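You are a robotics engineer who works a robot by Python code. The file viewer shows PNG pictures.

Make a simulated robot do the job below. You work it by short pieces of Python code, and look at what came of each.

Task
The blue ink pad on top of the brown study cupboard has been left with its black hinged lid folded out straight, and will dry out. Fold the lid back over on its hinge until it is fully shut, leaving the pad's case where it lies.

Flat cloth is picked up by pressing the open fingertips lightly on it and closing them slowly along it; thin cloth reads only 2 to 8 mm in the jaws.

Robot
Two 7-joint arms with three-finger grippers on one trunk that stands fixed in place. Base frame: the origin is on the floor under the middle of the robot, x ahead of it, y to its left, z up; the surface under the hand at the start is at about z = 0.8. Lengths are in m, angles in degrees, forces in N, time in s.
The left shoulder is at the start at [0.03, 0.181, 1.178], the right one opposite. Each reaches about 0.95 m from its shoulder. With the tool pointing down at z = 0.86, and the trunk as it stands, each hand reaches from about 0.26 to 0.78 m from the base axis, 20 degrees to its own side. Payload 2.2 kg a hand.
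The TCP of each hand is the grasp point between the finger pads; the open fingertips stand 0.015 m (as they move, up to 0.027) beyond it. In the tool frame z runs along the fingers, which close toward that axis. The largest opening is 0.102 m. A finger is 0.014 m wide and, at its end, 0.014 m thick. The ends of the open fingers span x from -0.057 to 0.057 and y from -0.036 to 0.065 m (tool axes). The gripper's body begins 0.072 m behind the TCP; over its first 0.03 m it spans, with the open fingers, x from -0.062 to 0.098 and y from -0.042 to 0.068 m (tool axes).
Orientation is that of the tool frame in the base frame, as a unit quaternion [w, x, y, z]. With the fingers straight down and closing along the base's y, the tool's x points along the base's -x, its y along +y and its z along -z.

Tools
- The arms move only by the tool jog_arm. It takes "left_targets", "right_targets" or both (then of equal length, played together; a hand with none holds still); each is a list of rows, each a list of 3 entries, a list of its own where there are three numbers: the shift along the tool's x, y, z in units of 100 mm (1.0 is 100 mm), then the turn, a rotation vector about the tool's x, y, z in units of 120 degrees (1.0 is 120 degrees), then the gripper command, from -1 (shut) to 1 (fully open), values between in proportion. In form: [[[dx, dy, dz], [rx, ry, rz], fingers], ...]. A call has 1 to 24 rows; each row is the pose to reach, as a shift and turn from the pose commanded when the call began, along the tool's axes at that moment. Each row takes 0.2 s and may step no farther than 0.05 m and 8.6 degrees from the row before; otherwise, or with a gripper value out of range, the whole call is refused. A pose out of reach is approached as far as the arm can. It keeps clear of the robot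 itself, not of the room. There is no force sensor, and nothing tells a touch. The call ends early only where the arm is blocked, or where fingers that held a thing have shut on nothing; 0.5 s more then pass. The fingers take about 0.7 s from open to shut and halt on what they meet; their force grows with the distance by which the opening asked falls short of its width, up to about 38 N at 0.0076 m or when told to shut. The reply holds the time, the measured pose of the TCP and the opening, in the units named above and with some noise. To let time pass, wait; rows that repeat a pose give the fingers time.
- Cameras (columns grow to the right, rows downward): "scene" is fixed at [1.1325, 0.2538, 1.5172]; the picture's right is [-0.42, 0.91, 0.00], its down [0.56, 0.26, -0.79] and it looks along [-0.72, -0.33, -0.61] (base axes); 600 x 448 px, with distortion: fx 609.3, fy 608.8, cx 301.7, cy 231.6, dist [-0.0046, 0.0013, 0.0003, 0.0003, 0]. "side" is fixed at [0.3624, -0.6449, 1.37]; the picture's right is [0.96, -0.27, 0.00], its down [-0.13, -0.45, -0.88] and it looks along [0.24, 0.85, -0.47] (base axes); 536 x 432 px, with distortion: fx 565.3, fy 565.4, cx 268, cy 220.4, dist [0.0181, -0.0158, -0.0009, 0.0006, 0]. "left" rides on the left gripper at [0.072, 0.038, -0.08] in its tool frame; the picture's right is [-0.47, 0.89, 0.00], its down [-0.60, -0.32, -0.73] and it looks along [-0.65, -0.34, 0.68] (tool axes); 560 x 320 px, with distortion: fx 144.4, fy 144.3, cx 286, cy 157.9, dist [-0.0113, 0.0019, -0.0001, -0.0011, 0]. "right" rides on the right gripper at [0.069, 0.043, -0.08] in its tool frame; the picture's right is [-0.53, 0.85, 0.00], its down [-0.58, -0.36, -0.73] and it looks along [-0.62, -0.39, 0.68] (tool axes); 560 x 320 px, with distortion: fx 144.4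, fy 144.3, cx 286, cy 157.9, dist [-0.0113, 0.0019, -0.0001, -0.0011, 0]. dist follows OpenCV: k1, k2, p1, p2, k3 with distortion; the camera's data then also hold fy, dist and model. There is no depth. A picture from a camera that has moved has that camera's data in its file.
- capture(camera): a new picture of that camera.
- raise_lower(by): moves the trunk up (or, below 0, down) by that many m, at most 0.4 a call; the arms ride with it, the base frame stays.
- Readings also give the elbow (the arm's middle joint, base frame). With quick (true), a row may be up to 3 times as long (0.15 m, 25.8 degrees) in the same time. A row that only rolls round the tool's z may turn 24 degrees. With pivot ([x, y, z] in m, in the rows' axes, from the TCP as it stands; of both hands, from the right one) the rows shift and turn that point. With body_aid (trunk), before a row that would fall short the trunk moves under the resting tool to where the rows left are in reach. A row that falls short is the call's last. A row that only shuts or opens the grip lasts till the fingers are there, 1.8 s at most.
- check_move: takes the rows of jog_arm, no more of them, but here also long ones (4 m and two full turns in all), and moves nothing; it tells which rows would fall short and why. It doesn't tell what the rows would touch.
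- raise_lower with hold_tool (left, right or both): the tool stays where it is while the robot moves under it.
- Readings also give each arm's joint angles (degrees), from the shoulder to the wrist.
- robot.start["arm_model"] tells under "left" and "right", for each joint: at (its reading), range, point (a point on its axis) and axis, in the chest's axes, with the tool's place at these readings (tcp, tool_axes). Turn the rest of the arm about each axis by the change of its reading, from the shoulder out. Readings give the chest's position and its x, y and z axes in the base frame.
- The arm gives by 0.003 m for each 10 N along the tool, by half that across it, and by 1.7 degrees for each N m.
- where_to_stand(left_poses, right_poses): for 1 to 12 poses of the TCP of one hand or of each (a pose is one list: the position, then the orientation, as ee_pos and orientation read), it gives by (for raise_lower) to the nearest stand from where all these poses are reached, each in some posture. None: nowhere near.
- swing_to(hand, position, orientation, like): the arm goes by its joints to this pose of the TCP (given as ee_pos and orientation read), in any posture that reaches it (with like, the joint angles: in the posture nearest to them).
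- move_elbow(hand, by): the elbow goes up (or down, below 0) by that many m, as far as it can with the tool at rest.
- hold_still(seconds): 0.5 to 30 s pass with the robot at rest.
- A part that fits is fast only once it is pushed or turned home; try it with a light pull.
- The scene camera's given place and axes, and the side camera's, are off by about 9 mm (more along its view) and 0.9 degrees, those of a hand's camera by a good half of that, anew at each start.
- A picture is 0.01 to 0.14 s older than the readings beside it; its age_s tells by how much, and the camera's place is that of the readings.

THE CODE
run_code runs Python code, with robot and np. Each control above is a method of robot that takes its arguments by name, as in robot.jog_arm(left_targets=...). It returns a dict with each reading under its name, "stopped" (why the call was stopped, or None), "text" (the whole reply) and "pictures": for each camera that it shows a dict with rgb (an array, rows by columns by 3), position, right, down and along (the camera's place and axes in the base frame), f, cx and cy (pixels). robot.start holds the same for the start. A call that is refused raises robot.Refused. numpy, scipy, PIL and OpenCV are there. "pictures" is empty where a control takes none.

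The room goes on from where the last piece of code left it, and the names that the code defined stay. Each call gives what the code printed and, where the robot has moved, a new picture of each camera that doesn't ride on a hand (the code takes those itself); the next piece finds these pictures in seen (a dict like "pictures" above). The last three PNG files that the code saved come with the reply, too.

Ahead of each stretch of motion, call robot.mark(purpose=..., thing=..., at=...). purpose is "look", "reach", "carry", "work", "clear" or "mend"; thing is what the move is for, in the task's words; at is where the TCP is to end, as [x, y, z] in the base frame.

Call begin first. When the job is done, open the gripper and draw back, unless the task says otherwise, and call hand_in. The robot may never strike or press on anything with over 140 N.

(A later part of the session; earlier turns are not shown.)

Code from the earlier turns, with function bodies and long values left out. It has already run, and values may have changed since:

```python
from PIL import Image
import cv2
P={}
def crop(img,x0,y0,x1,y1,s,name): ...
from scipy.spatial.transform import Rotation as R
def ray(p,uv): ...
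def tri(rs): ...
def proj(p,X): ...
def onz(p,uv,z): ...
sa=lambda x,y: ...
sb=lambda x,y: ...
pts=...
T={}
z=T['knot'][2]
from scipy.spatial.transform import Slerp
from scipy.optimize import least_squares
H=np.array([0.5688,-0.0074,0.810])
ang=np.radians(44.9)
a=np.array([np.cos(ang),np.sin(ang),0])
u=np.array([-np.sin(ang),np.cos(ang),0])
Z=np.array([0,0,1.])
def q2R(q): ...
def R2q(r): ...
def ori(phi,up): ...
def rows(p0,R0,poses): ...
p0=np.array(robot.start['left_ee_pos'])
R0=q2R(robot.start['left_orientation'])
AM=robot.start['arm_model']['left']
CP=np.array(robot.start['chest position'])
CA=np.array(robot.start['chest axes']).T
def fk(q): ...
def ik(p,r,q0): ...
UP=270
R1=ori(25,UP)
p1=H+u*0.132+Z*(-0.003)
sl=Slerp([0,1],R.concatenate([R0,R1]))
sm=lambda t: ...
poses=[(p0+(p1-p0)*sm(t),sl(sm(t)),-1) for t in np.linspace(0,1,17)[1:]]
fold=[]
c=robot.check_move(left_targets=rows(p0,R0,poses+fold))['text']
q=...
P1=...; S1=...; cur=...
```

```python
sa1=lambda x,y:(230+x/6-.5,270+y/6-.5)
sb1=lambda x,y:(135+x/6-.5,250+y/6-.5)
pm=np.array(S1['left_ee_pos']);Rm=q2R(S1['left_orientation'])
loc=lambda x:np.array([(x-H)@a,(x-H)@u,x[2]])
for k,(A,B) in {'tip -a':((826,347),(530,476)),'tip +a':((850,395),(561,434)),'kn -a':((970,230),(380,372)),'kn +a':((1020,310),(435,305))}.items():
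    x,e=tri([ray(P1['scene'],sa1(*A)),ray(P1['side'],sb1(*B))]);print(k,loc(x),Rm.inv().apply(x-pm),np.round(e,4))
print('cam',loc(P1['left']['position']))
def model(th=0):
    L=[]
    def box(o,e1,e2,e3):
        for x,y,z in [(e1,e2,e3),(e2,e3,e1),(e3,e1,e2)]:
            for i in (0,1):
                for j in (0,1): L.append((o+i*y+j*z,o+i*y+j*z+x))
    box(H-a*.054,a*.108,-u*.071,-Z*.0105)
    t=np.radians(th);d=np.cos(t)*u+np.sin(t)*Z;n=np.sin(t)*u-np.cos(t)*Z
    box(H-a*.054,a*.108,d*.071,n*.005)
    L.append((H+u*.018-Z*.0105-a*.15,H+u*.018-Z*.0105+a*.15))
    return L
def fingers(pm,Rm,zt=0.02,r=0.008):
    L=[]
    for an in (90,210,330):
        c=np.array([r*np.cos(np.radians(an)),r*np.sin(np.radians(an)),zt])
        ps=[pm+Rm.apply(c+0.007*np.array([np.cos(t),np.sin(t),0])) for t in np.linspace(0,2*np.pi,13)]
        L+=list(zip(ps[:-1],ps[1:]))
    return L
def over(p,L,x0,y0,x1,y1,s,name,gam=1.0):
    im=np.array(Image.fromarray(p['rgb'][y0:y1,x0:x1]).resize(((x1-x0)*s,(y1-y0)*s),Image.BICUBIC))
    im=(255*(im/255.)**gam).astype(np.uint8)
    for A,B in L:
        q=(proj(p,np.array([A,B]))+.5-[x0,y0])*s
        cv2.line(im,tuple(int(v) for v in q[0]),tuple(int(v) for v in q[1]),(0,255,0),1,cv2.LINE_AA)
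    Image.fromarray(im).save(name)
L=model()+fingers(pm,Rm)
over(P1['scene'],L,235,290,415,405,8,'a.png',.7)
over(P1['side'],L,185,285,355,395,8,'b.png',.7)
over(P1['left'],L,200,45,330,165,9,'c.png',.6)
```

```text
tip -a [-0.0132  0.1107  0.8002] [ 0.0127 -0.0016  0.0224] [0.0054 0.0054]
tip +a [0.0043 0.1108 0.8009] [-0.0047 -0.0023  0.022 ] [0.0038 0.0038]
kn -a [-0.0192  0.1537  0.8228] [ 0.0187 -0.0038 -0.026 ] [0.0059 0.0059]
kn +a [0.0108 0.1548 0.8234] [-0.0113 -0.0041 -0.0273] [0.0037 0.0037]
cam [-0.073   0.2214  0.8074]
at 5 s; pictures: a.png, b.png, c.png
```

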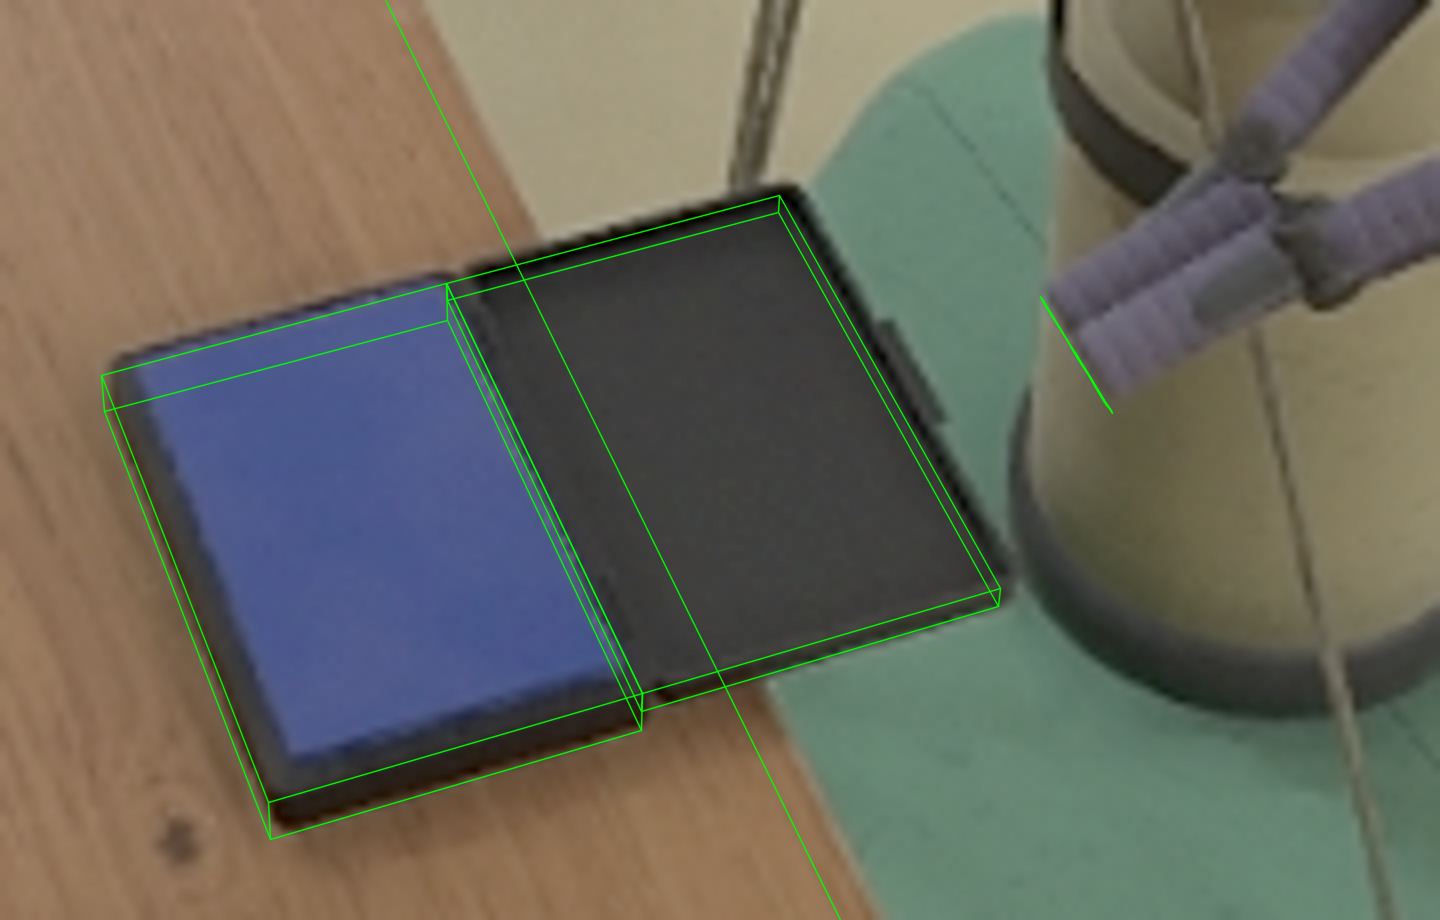

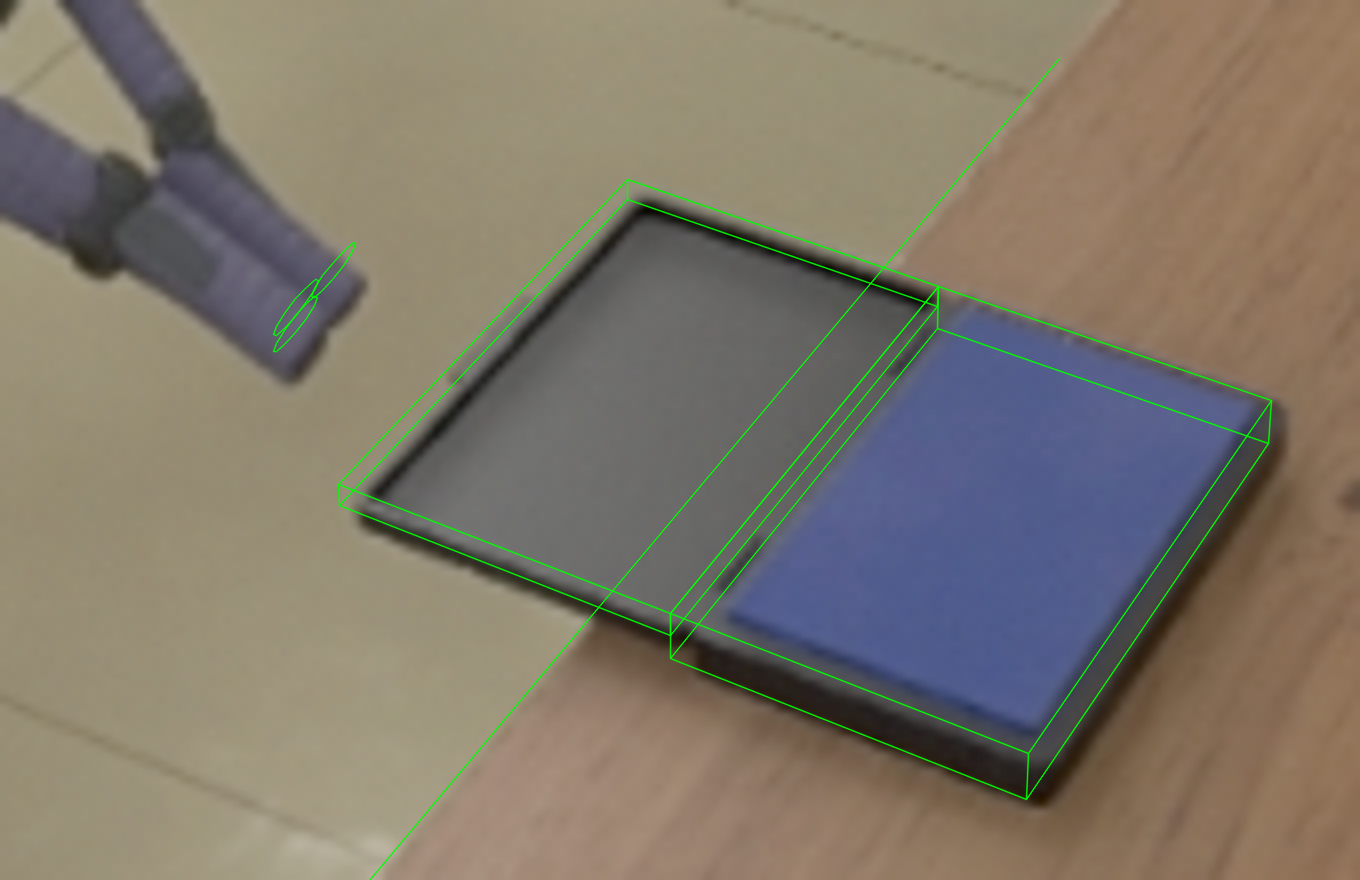

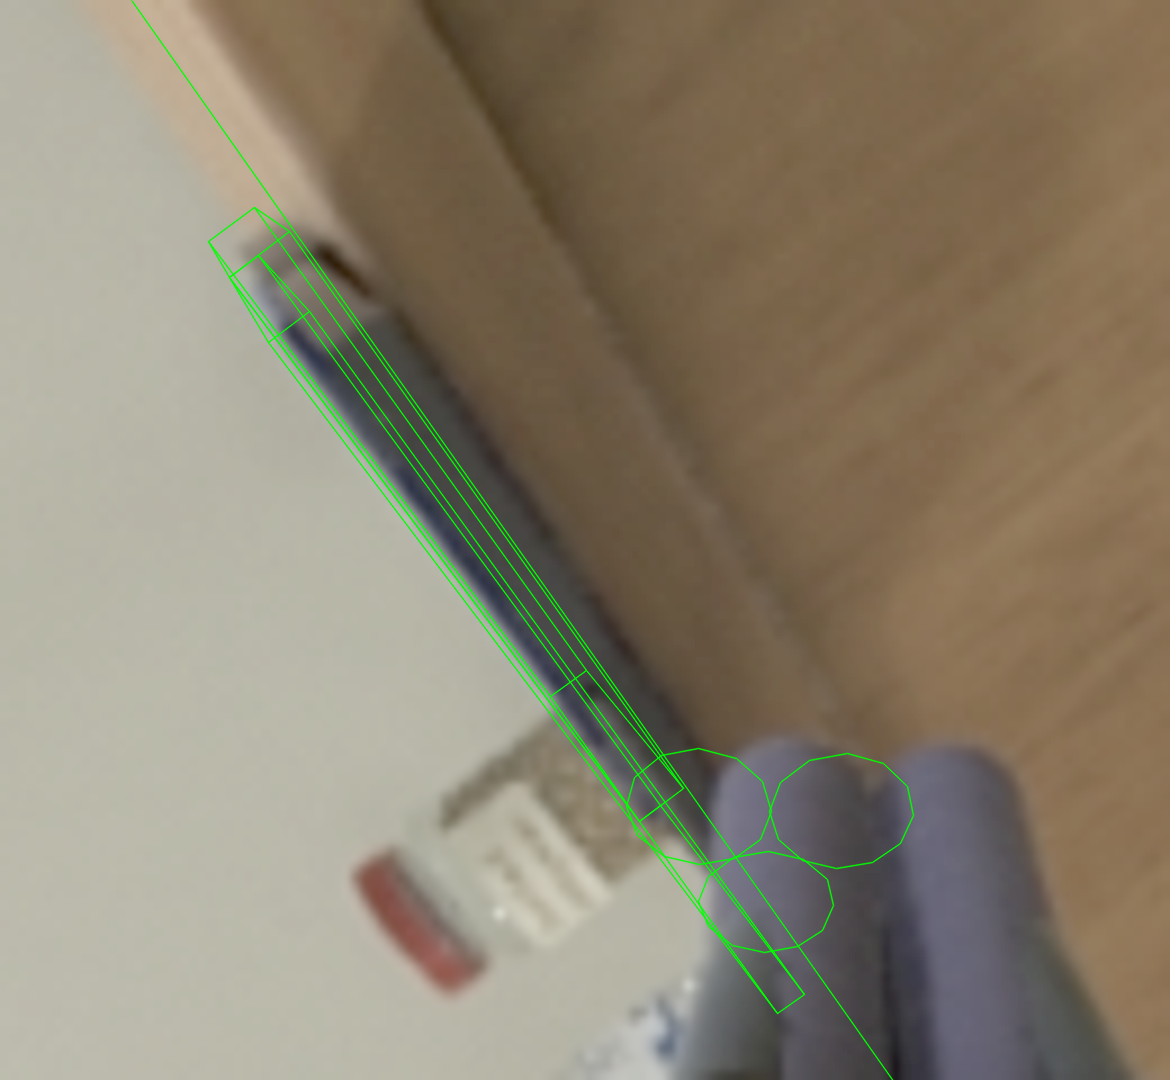

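```python
Ht=H+a*0.004-u*0.004+Z*0.0015
CT=np.array([0,-0.0108,0.0243]); CB=np.array([0,0.0148,0.0243])
def at(s,z,phi,c=CT):
    r=ori(phi,UP);return (Ht+s*u+z*Z-r.apply(c),r,-1)
def onlid(th,rad,phi,c=CT,off=0.005):
    t=np.radians(th);return at(rad*np.cos(t)+off*np.sin(t),rad*np.sin(t)-off*np.cos(t),phi,c)
PHI=lambda th:np.interp(th,[25,140],[25,50])
def go(poses):
    global cur
    res=robot.jog_arm(left_targets=rows(cur[0],cur[1],poses));cur=poses[-1][:2]
    print(res['stopped'],'err',np.array(res['left_ee_pos'])-cur[0],(q2R(res['left_orientation'])*cur[1].inv()).as_rotvec(degrees=True),res['left_joint angles'])
    return res
def look(th=None):
    Q={c:robot.capture(camera=c)['pictures'][c] for c in ['scene','side','left']}
    L=model(th) if th is not None else []
    over(Q['scene'],L,230,270,400,410,7,'a.png',.7)
    over(Q['side'],L,200,260,370,400,7,'b.png',.7)
    over(Q['left'],[],140,0,420,220,4,'c.png',.7)
    return Q
ins=[at(0.099,-0.009,25),at(0.084,-0.017,25),at(0.069,-0.022,25),at(0.059,-0.021,25)]
lift=[at(0.058,-0.014,25),at(0.058,-0.006,25),at(0.058,0.003,25),at(0.0577,0.012,25)]+[onlid(th,0.060,PHI(th)) for th in np.linspace(25,75,7)]
rest=[onlid(th,0.060,PHI(th)) for th in np.linspace(85,140,4)]+[onlid(th,0.04,50,CB) for th in (160,180)]
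q=np.array(S1['left_joint angles'])
for p,r,g in lift[-1:]+rest: q,e=ik(p,r,q);print(np.round(q))
c=robot.check_move(left_targets=rows(*cur,ins+lift+rest))['text'];print(c)
if 'every row is in reach' in c:
    robot.mark(purpose='reach',thing="the ink pad's black hinged lid",at=ins[-1][0].tolist())
    go(ins)
    robot.mark(purpose='work',thing="the ink pad's black hinged lid",at=lift[-1][0].tolist())
    S2=go(lift)
    P2=look(75)
```

```text
[  5.  14.  75.  72. 124.  28. -87.]
[  3.  15.  74.  71. 124.  25. -85.]
[ -0.  18.  70.  70. 124.  18. -82.]
[ -3.  23.  64.  70. 123.  13. -78.]
[ -6.  29.  57.  70. 121.   8. -74.]
[ -6.  32.  55.  68. 121.   8. -74.]
[ -6.  34.  56.  65. 122.   8. -74.]
every row is in reach
None err [-0.0015  0.0004  0.0023] [-0.0037  0.0794  0.1037] [19.0, 28.0, 80.1, 61.5, 117.8, 46.6, -96.2]
None err [-0.0015 -0.0003  0.0002] [-0.1226  0.032   0.2245] [5.2, 12.5, 76.2, 72.2, 124.8, 28.1, -87.8]
at 10 s; pictures: scene, side, a.png, b.png, c.png
```

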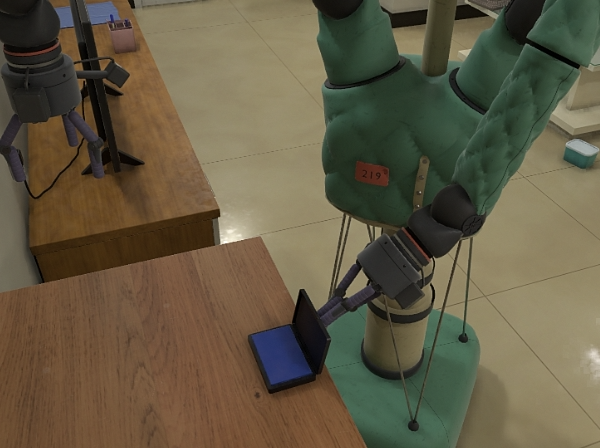

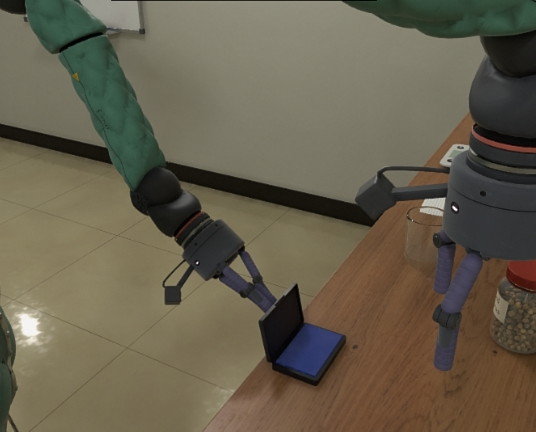

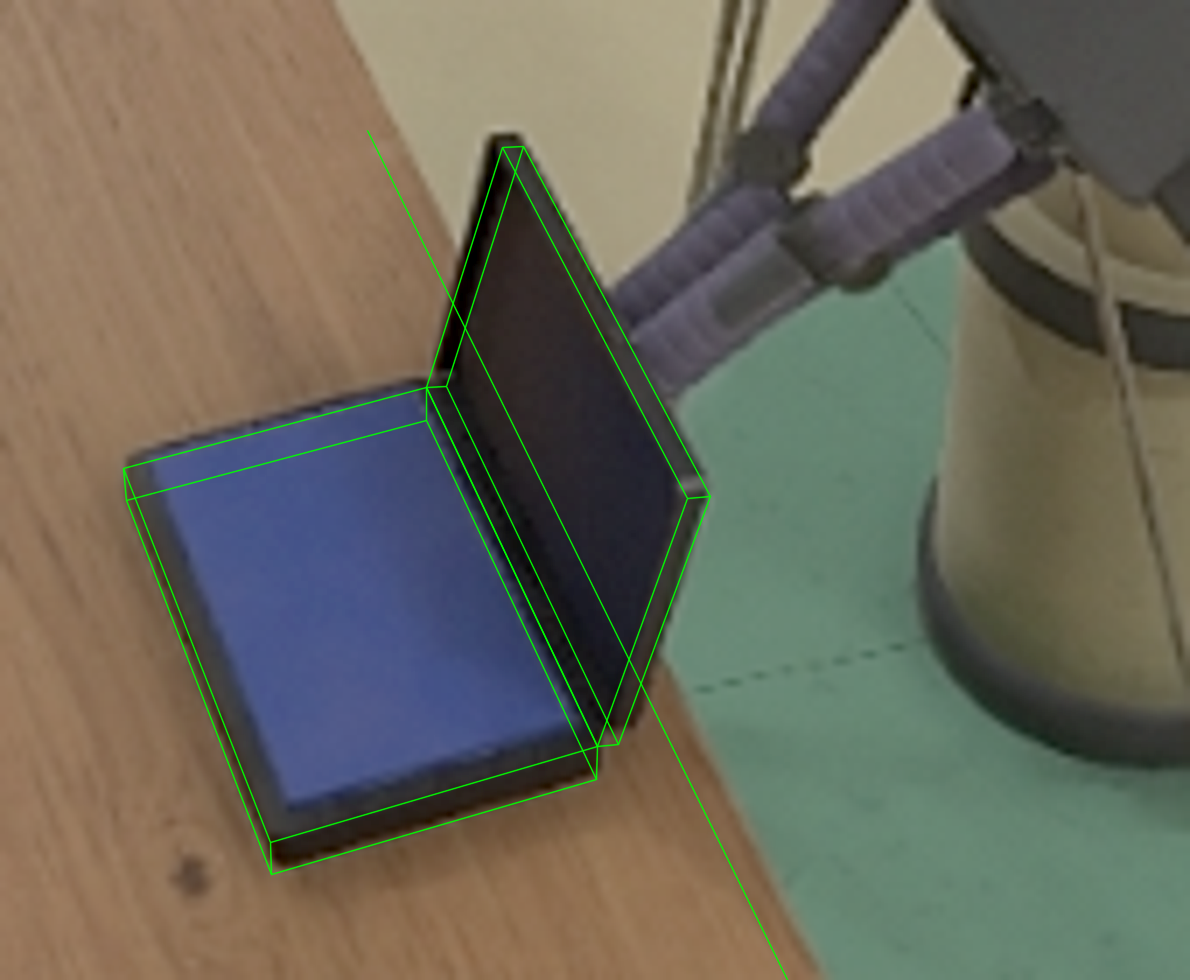

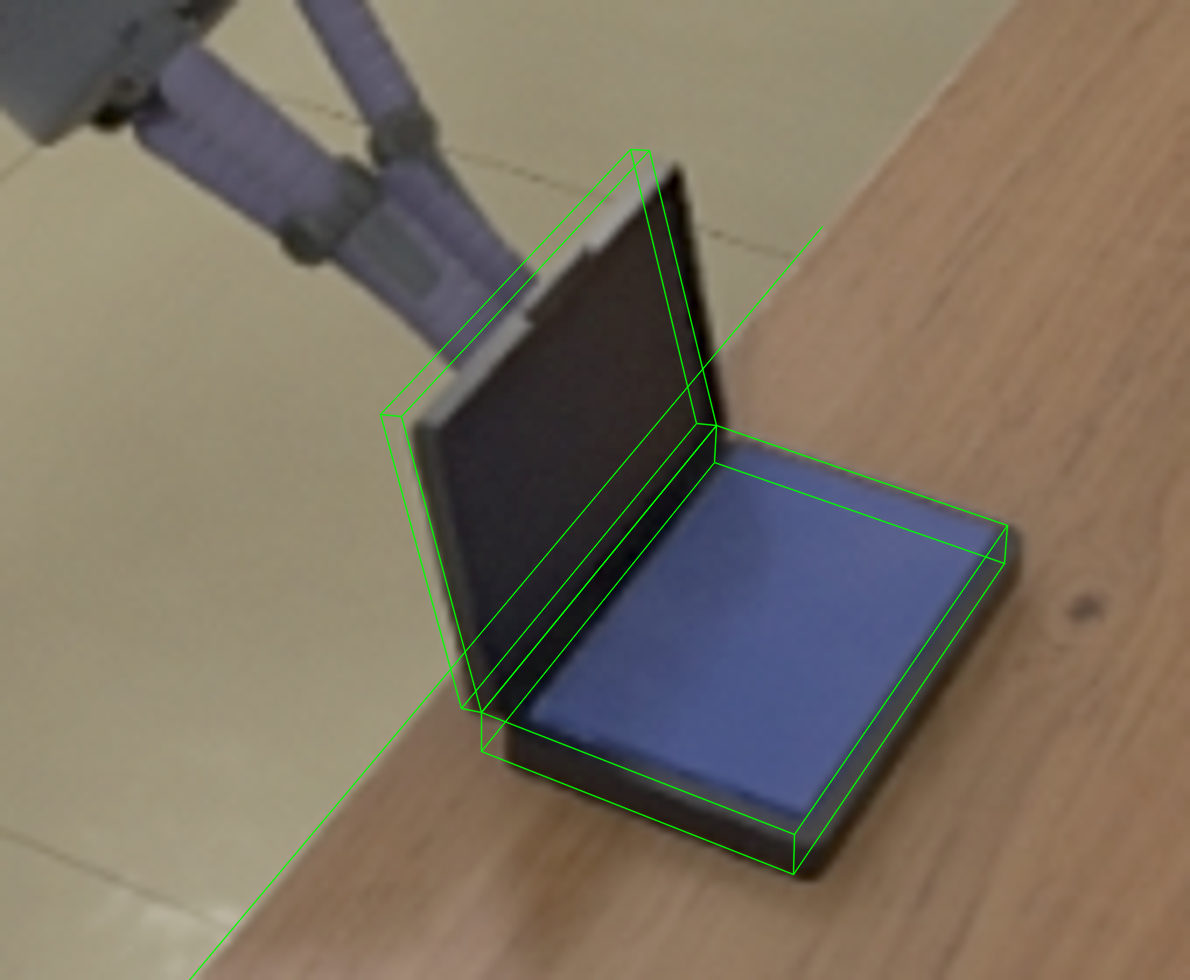

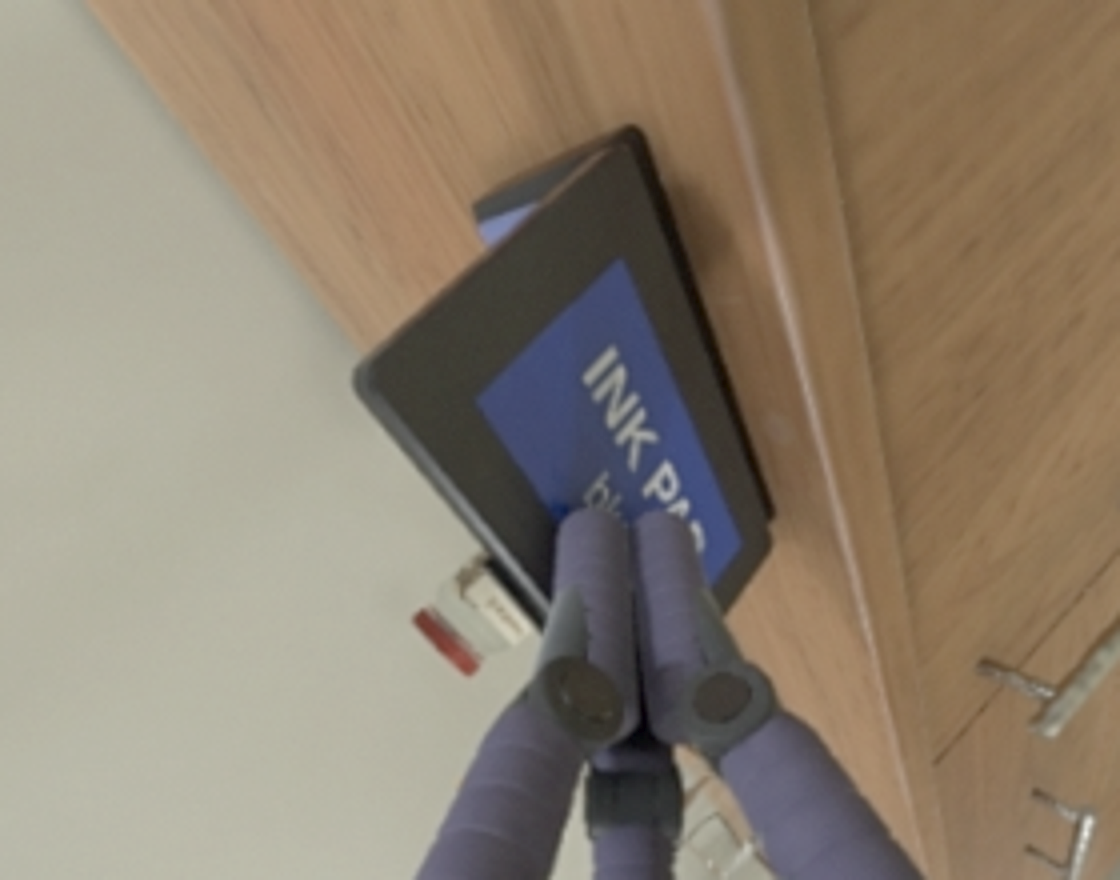

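```python
arc=[onlid(th,np.interp(th,[75,140],[0.060,0.064]),PHI(th)) for th in [81,89,98,107,116,124,132,140]]+[onlid(th,rad,50,CB) for th,rad in [(149,0.0393),(158,0.0402),(165,0.041)]]
robot.mark(purpose='work',thing="the ink pad's black hinged lid",at=arc[-1][0].tolist())
S3=go(arc)
P3=look(165)
```

```text
None err [0.0001 0.0002 0.0006] [-0.052  -0.177   0.0717] [-6.4, 31.0, 58.0, 66.4, 120.4, 7.8, -72.6]
at 12 s; pictures: scene, side, a.png, b.png, c.png
```

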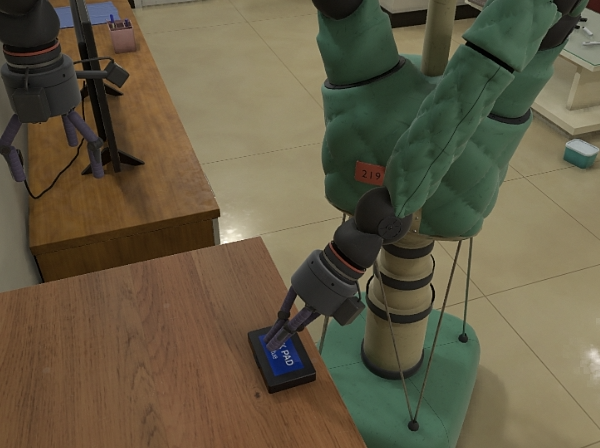

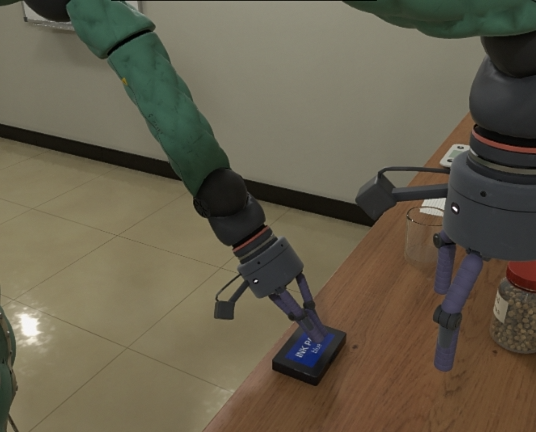

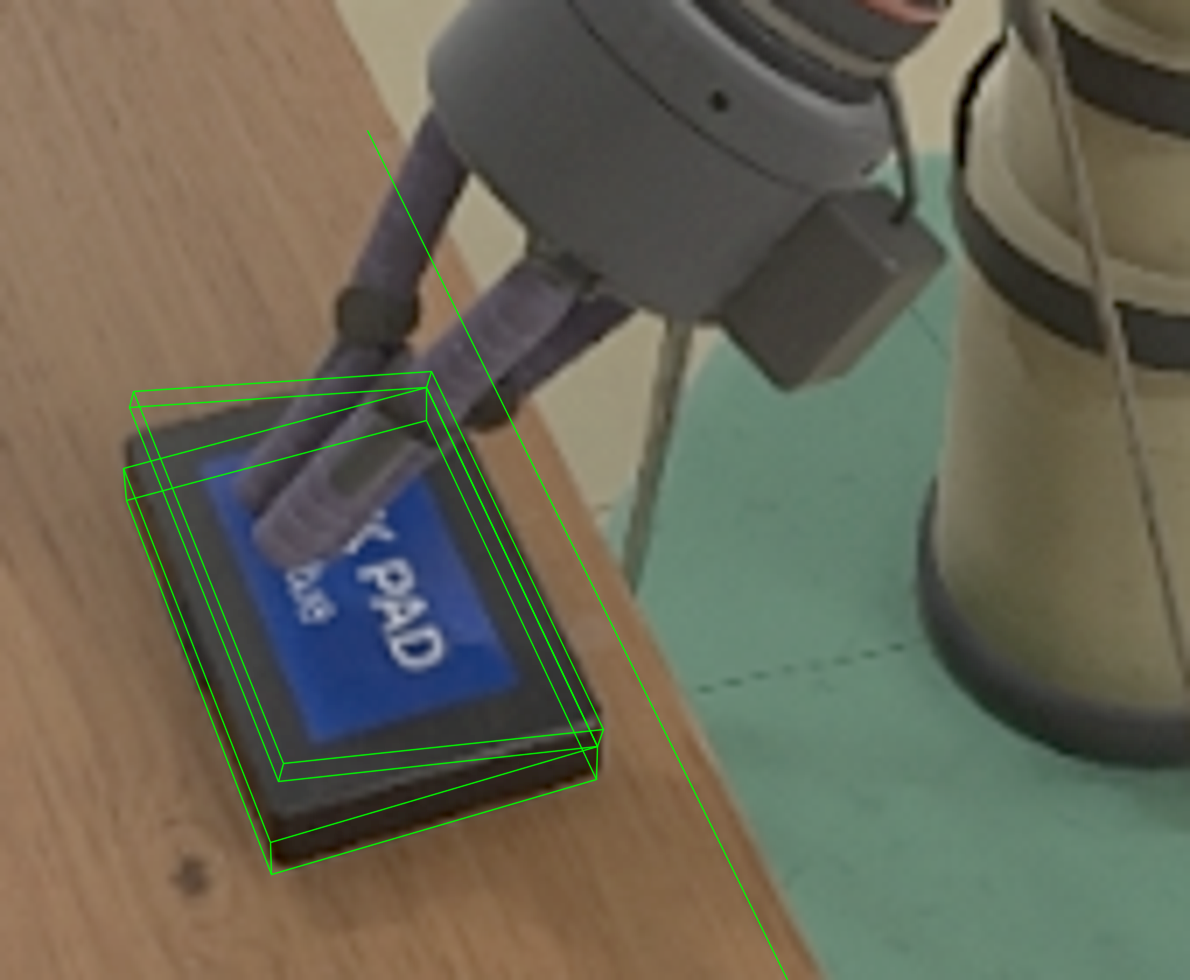

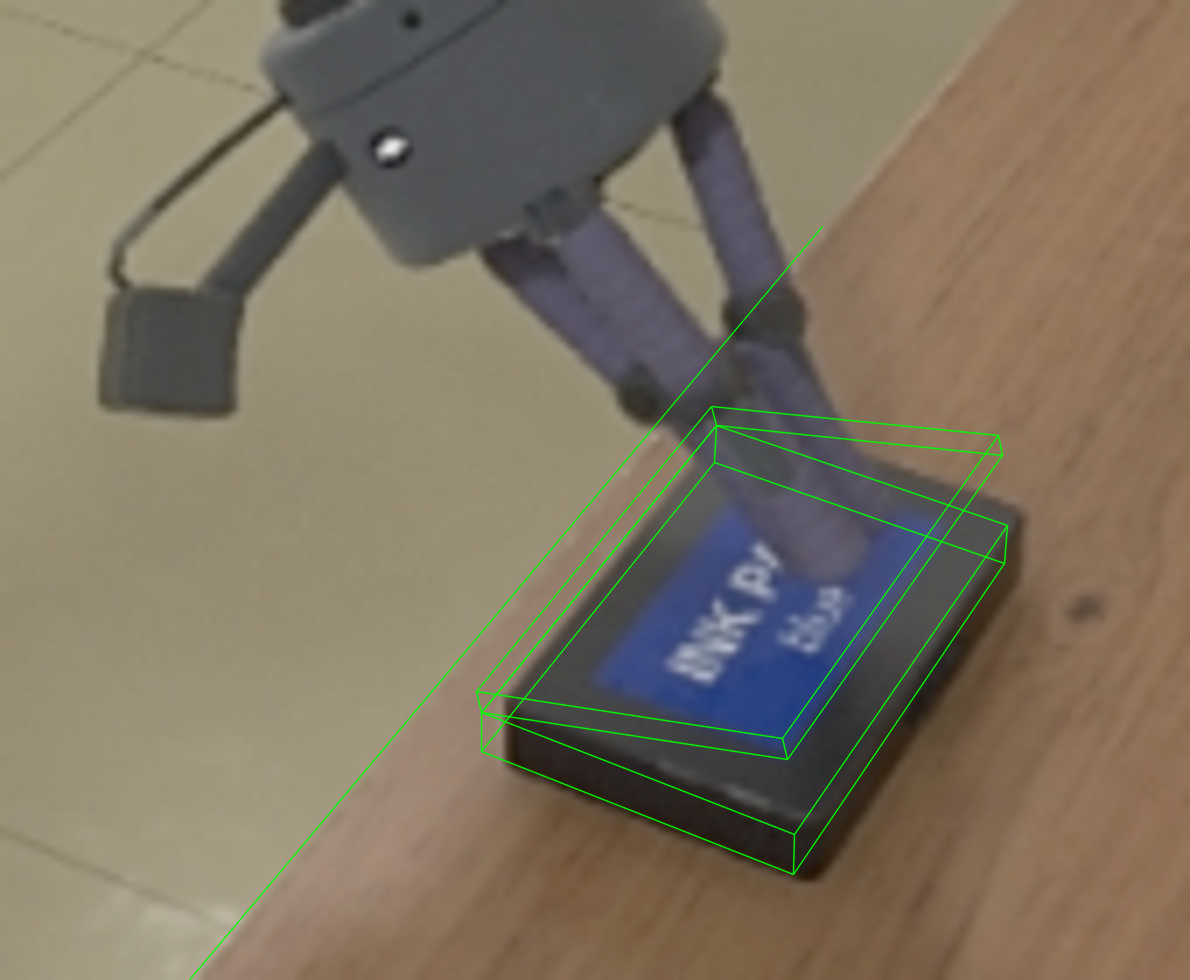

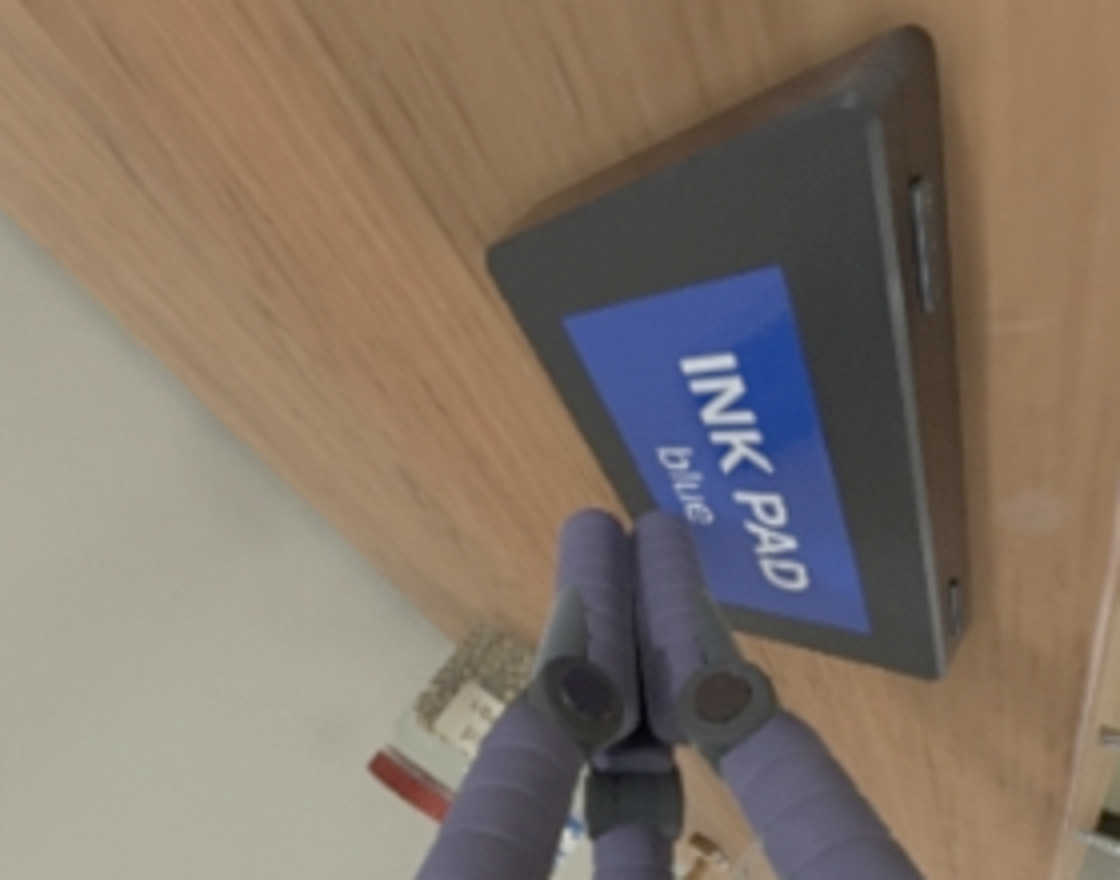

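```python
def avg(c,n=6):
    ps=[robot.capture(camera=c)['pictures'][c] for _ in range(n)]
    p=dict(ps[0]);p['rgb']=np.mean([x['rgb'].astype(float) for x in ps],0);return p
def show(p,x0,y0,x1,y1,s,name,gain=2.5):
    im=cv2.resize(p['rgb'][y0:y1,x0:x1].astype(np.float32),None,fx=s,fy=s,interpolation=cv2.INTER_CUBIC)
    Image.fromarray(np.clip(im*gain,0,255).astype(np.uint8)).save(name)
A={c:avg(c) for c in ['scene','side','left']}
show(A['scene'],240,320,325,400,12,'a.png',3)
show(A['side'],265,318,355,392,12,'b.png',3)
show(A['left'],250,0,395,100,8,'c.png',2.5)
```

```text
at 12 s; pictures: a.png, b.png, c.png
```

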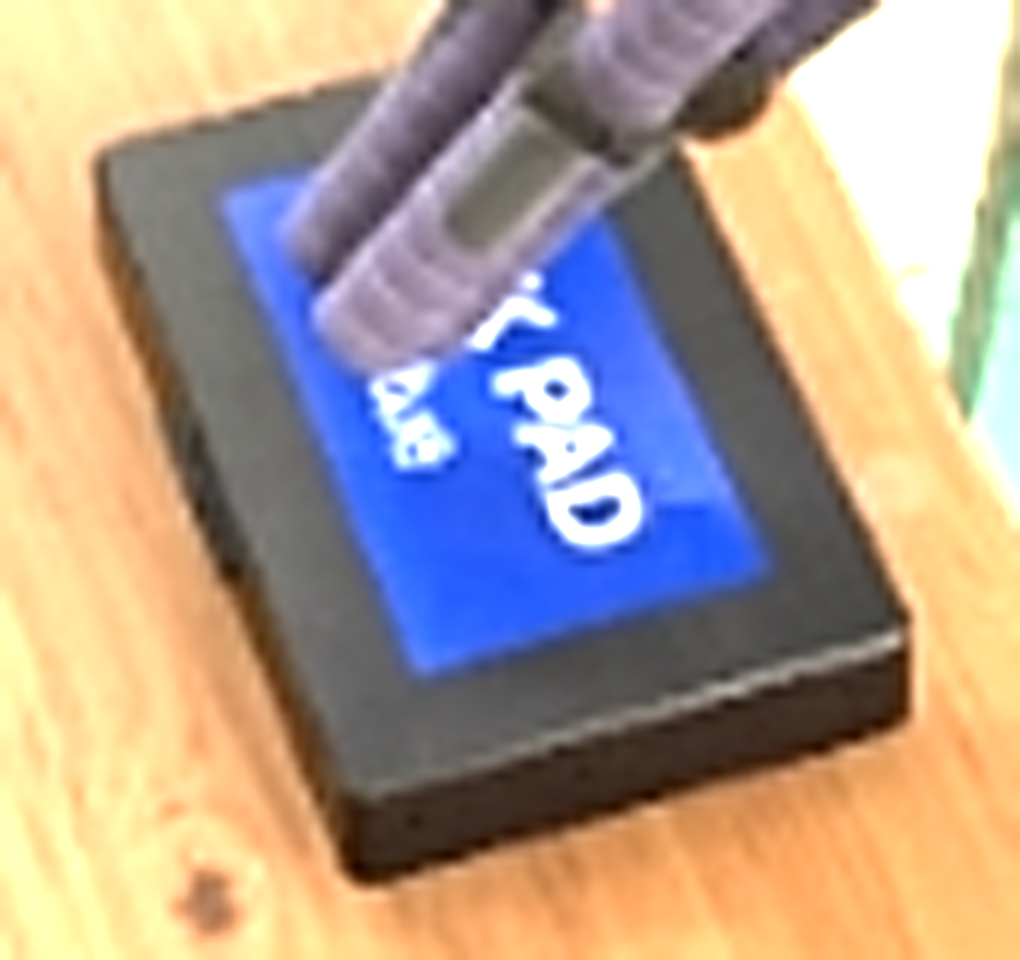

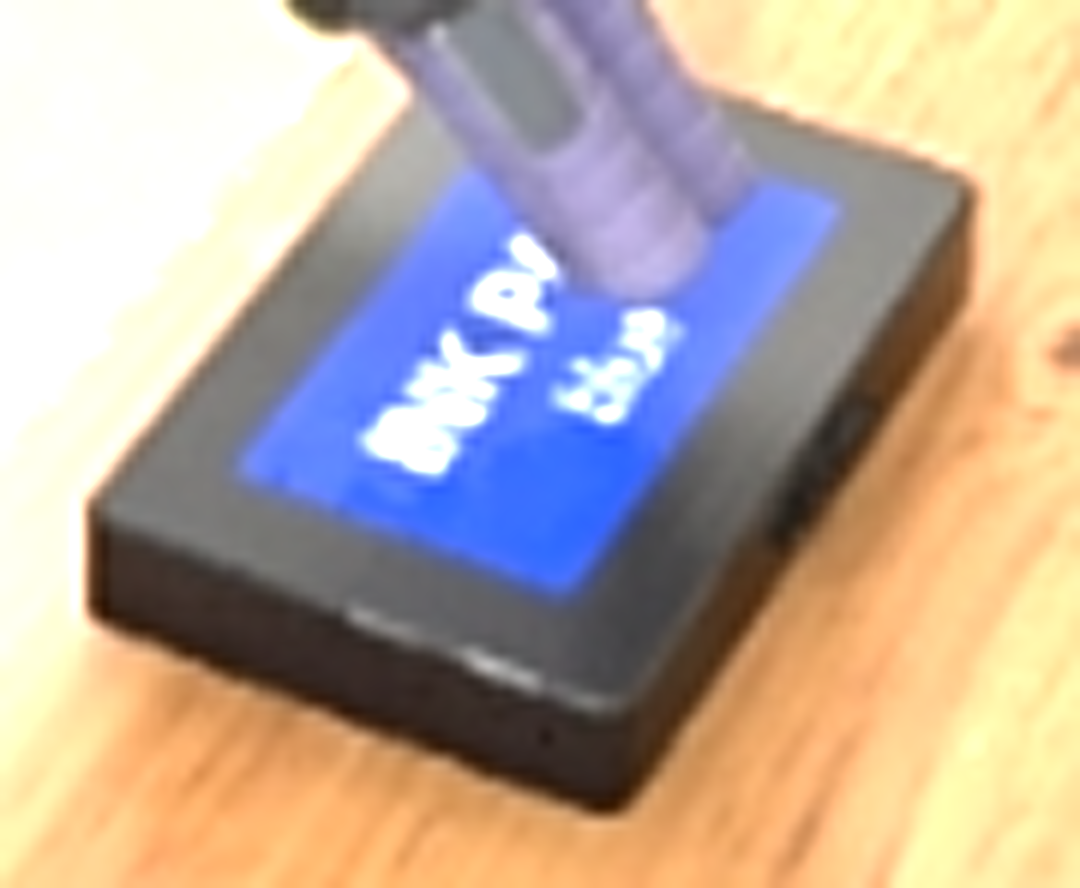

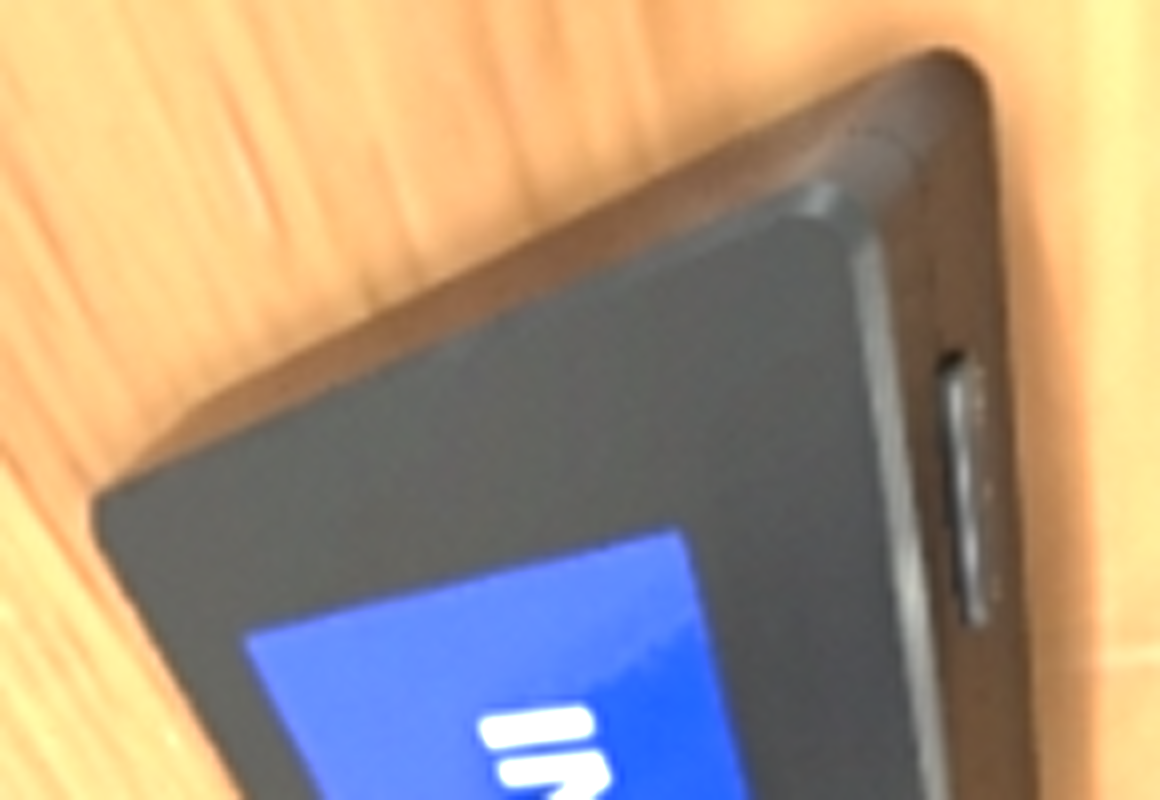

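```python
s2=lambda x,y:(240+x/12-.5,320+y/12-.5); b2=lambda x,y:(265+x/12-.5,318+y/12-.5)
zs={}
for k,(p_,q_) in {'label -a far':((220,192),(563,600)),'label +a far':((421,679),(843,203)),'lid -a far':((97,155),(620,715)),'lid +a far':((360,805),(978,188))}.items():
    x,e=tri([ray(A['scene'],s2(*p_)),ray(A['side'],b2(*q_))]);zs[k]=x[2];print(k,loc(x))
if max(zs.values())<0.8175:
    p,r=cur
    tg=p+Z*0.13+u*0.07
    ts=np.linspace(0,1,9)[1:]
    back=[(p+(tg-p)*sm(t),r,g) for t,g in zip(ts,[-1,-1,-1,0,1,1,1,1])]
    robot.mark(purpose='clear',thing="the ink pad's black hinged lid",at=tg.tolist())
    S4=go(back);print(S4['left_width'])
    B={c:avg(c) for c in ['scene','side','left']}
    show(B['scene'],240,320,325,400,12,'a.png',2.2)
    show(B['side'],265,318,355,392,12,'b.png',2.2)
    show(B['left'],0,0,560,320,2,'c.png',1.3)
```

```text
label -a far [-0.0422 -0.0596  0.8177]
label +a far [ 0.0403 -0.0593  0.8171]
lid -a far [-0.0548 -0.0726  0.8165]
lid +a far [ 0.054  -0.0717  0.815 ]
at 12 s; pictures: none, as the robot has not moved
```

```python
from scipy.ndimage import map_coordinates
def onplane(p,uv,av):
    o,d=ray(p,uv);return o+d*(av-(o-H)@a)/(d@a)
ims=[]
for c,uv in [('side',b2(350,722)),('scene',s2(640,807))]:
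    av=(onz(A[c],uv,0.8)-H)@a
    ss=np.arange(0.008,-0.084,-0.0001);zz=np.arange(0.826,0.794,-0.0001)
    S_,Z_=np.meshgrid(ss,zz);X=H*[1,1,0]+av*a+S_[...,None]*u+Z_[...,None]*Z
    q=proj(A[c],X.reshape(-1,3))
    im=np.stack([map_coordinates(A[c]['rgb'][...,k],[q[:,1],q[:,0]],order=3).reshape(S_.shape) for k in range(3)],-1)
    g=im.mean(-1)
    for s0 in (-0.010,-0.02,-0.03,-0.04,-0.05,-0.062):
        pr=g[:,abs(ss-s0)<0.004].mean(1);d=np.gradient(pr)
        m=(zz>0.810)&(zz<0.820);top=zz[m][np.argmin(d[m])]
        m=zz<0.806;bot=zz[m][np.argmax(d[m])]
        print(c,s0,round((top-bot)*1000,1))
    ims.append(np.clip(im*3,0,255).astype(np.uint8))
Image.fromarray(np.vstack(ims)).save('a.png')
```

```text
side -0.01 17.4
side -0.02 16.8
side -0.03 17.1
side -0.04 15.6
side -0.05 15.5
side -0.062 15.5
scene -0.01 15.9
scene -0.02 15.8
scene -0.03 15.5
scene -0.04 16.1
scene -0.05 15.5
scene -0.062 16.2
at 12 s; pictures: a.png
```

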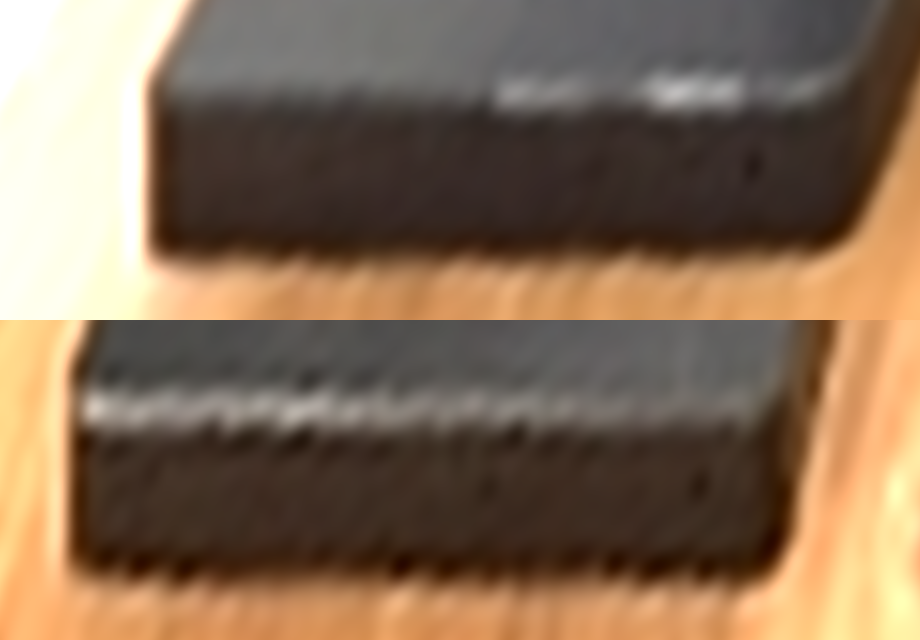

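```python
p,r=cur
tg=p+Z*0.13+u*0.07
ts=np.linspace(0,1,9)[1:]
back=[(p+(tg-p)*sm(t),r,g) for t,g in zip(ts,[-1,-1,-1,0,1,1,1,1])]
robot.mark(purpose='clear',thing="the ink pad's black hinged lid",at=tg.tolist())
S4=go(back);print(S4['left_width'])
B={c:avg(c,3) for c in ['scene','side','left']}
show(B['scene'],240,320,325,400,10,'a.png',2.0)
show(B['side'],265,318,355,392,10,'b.png',2.0)
show(B['left'],0,0,560,320,2,'c.png',1.3)
```

```text
None err [-0.0016  0.      0.0016] [-0.1903  0.1578  0.0625] [-6.9, 16.3, 37.5, 99.9, 107.8, 6.8, -59.5]
0.1
at 14 s; pictures: scene, side, a.png, b.png, c.png
```

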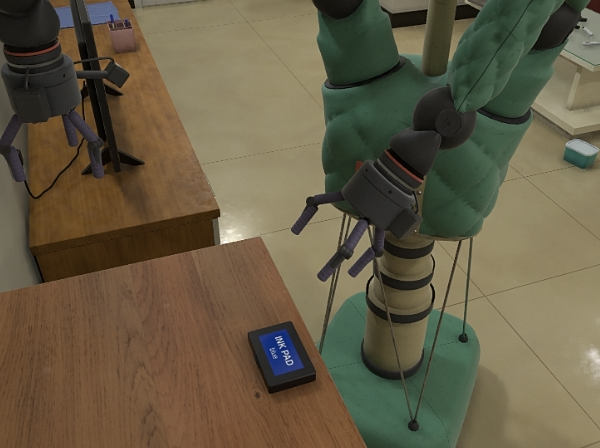

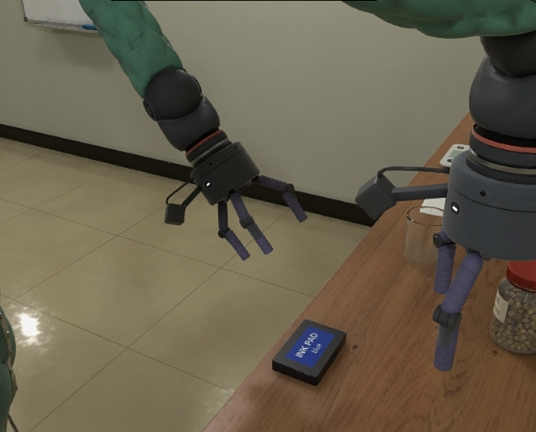

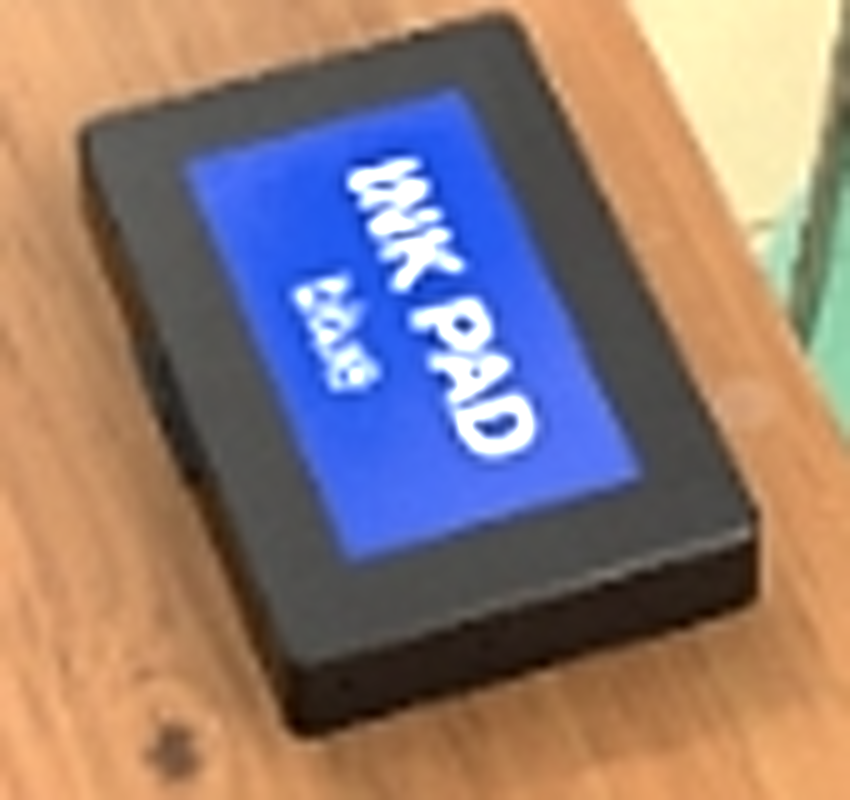

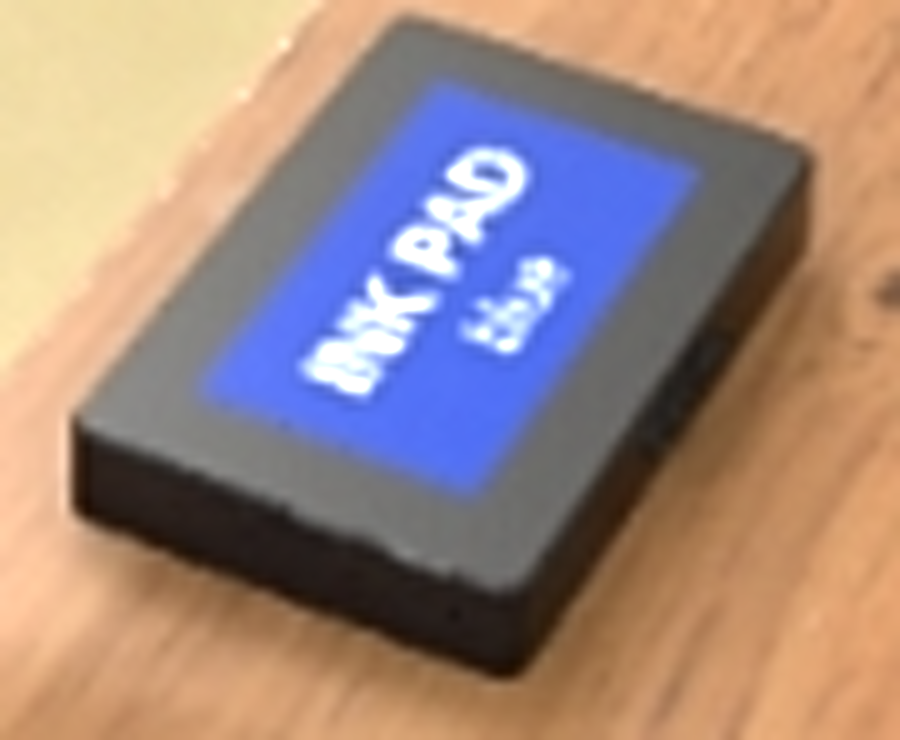

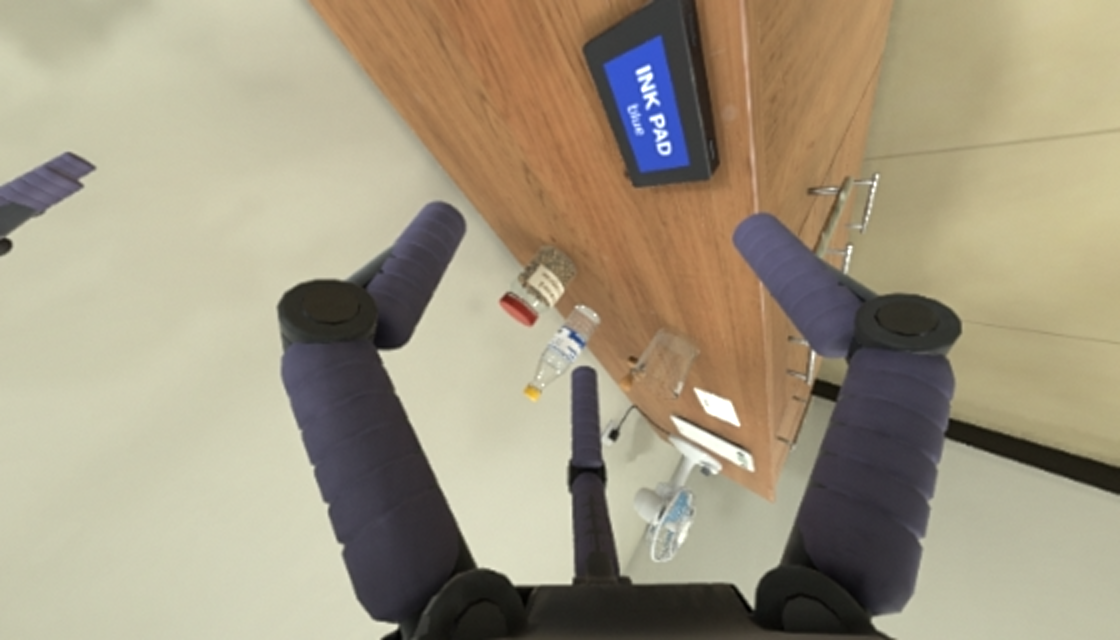

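Request:
hand_in()

```text
Handed in.
```

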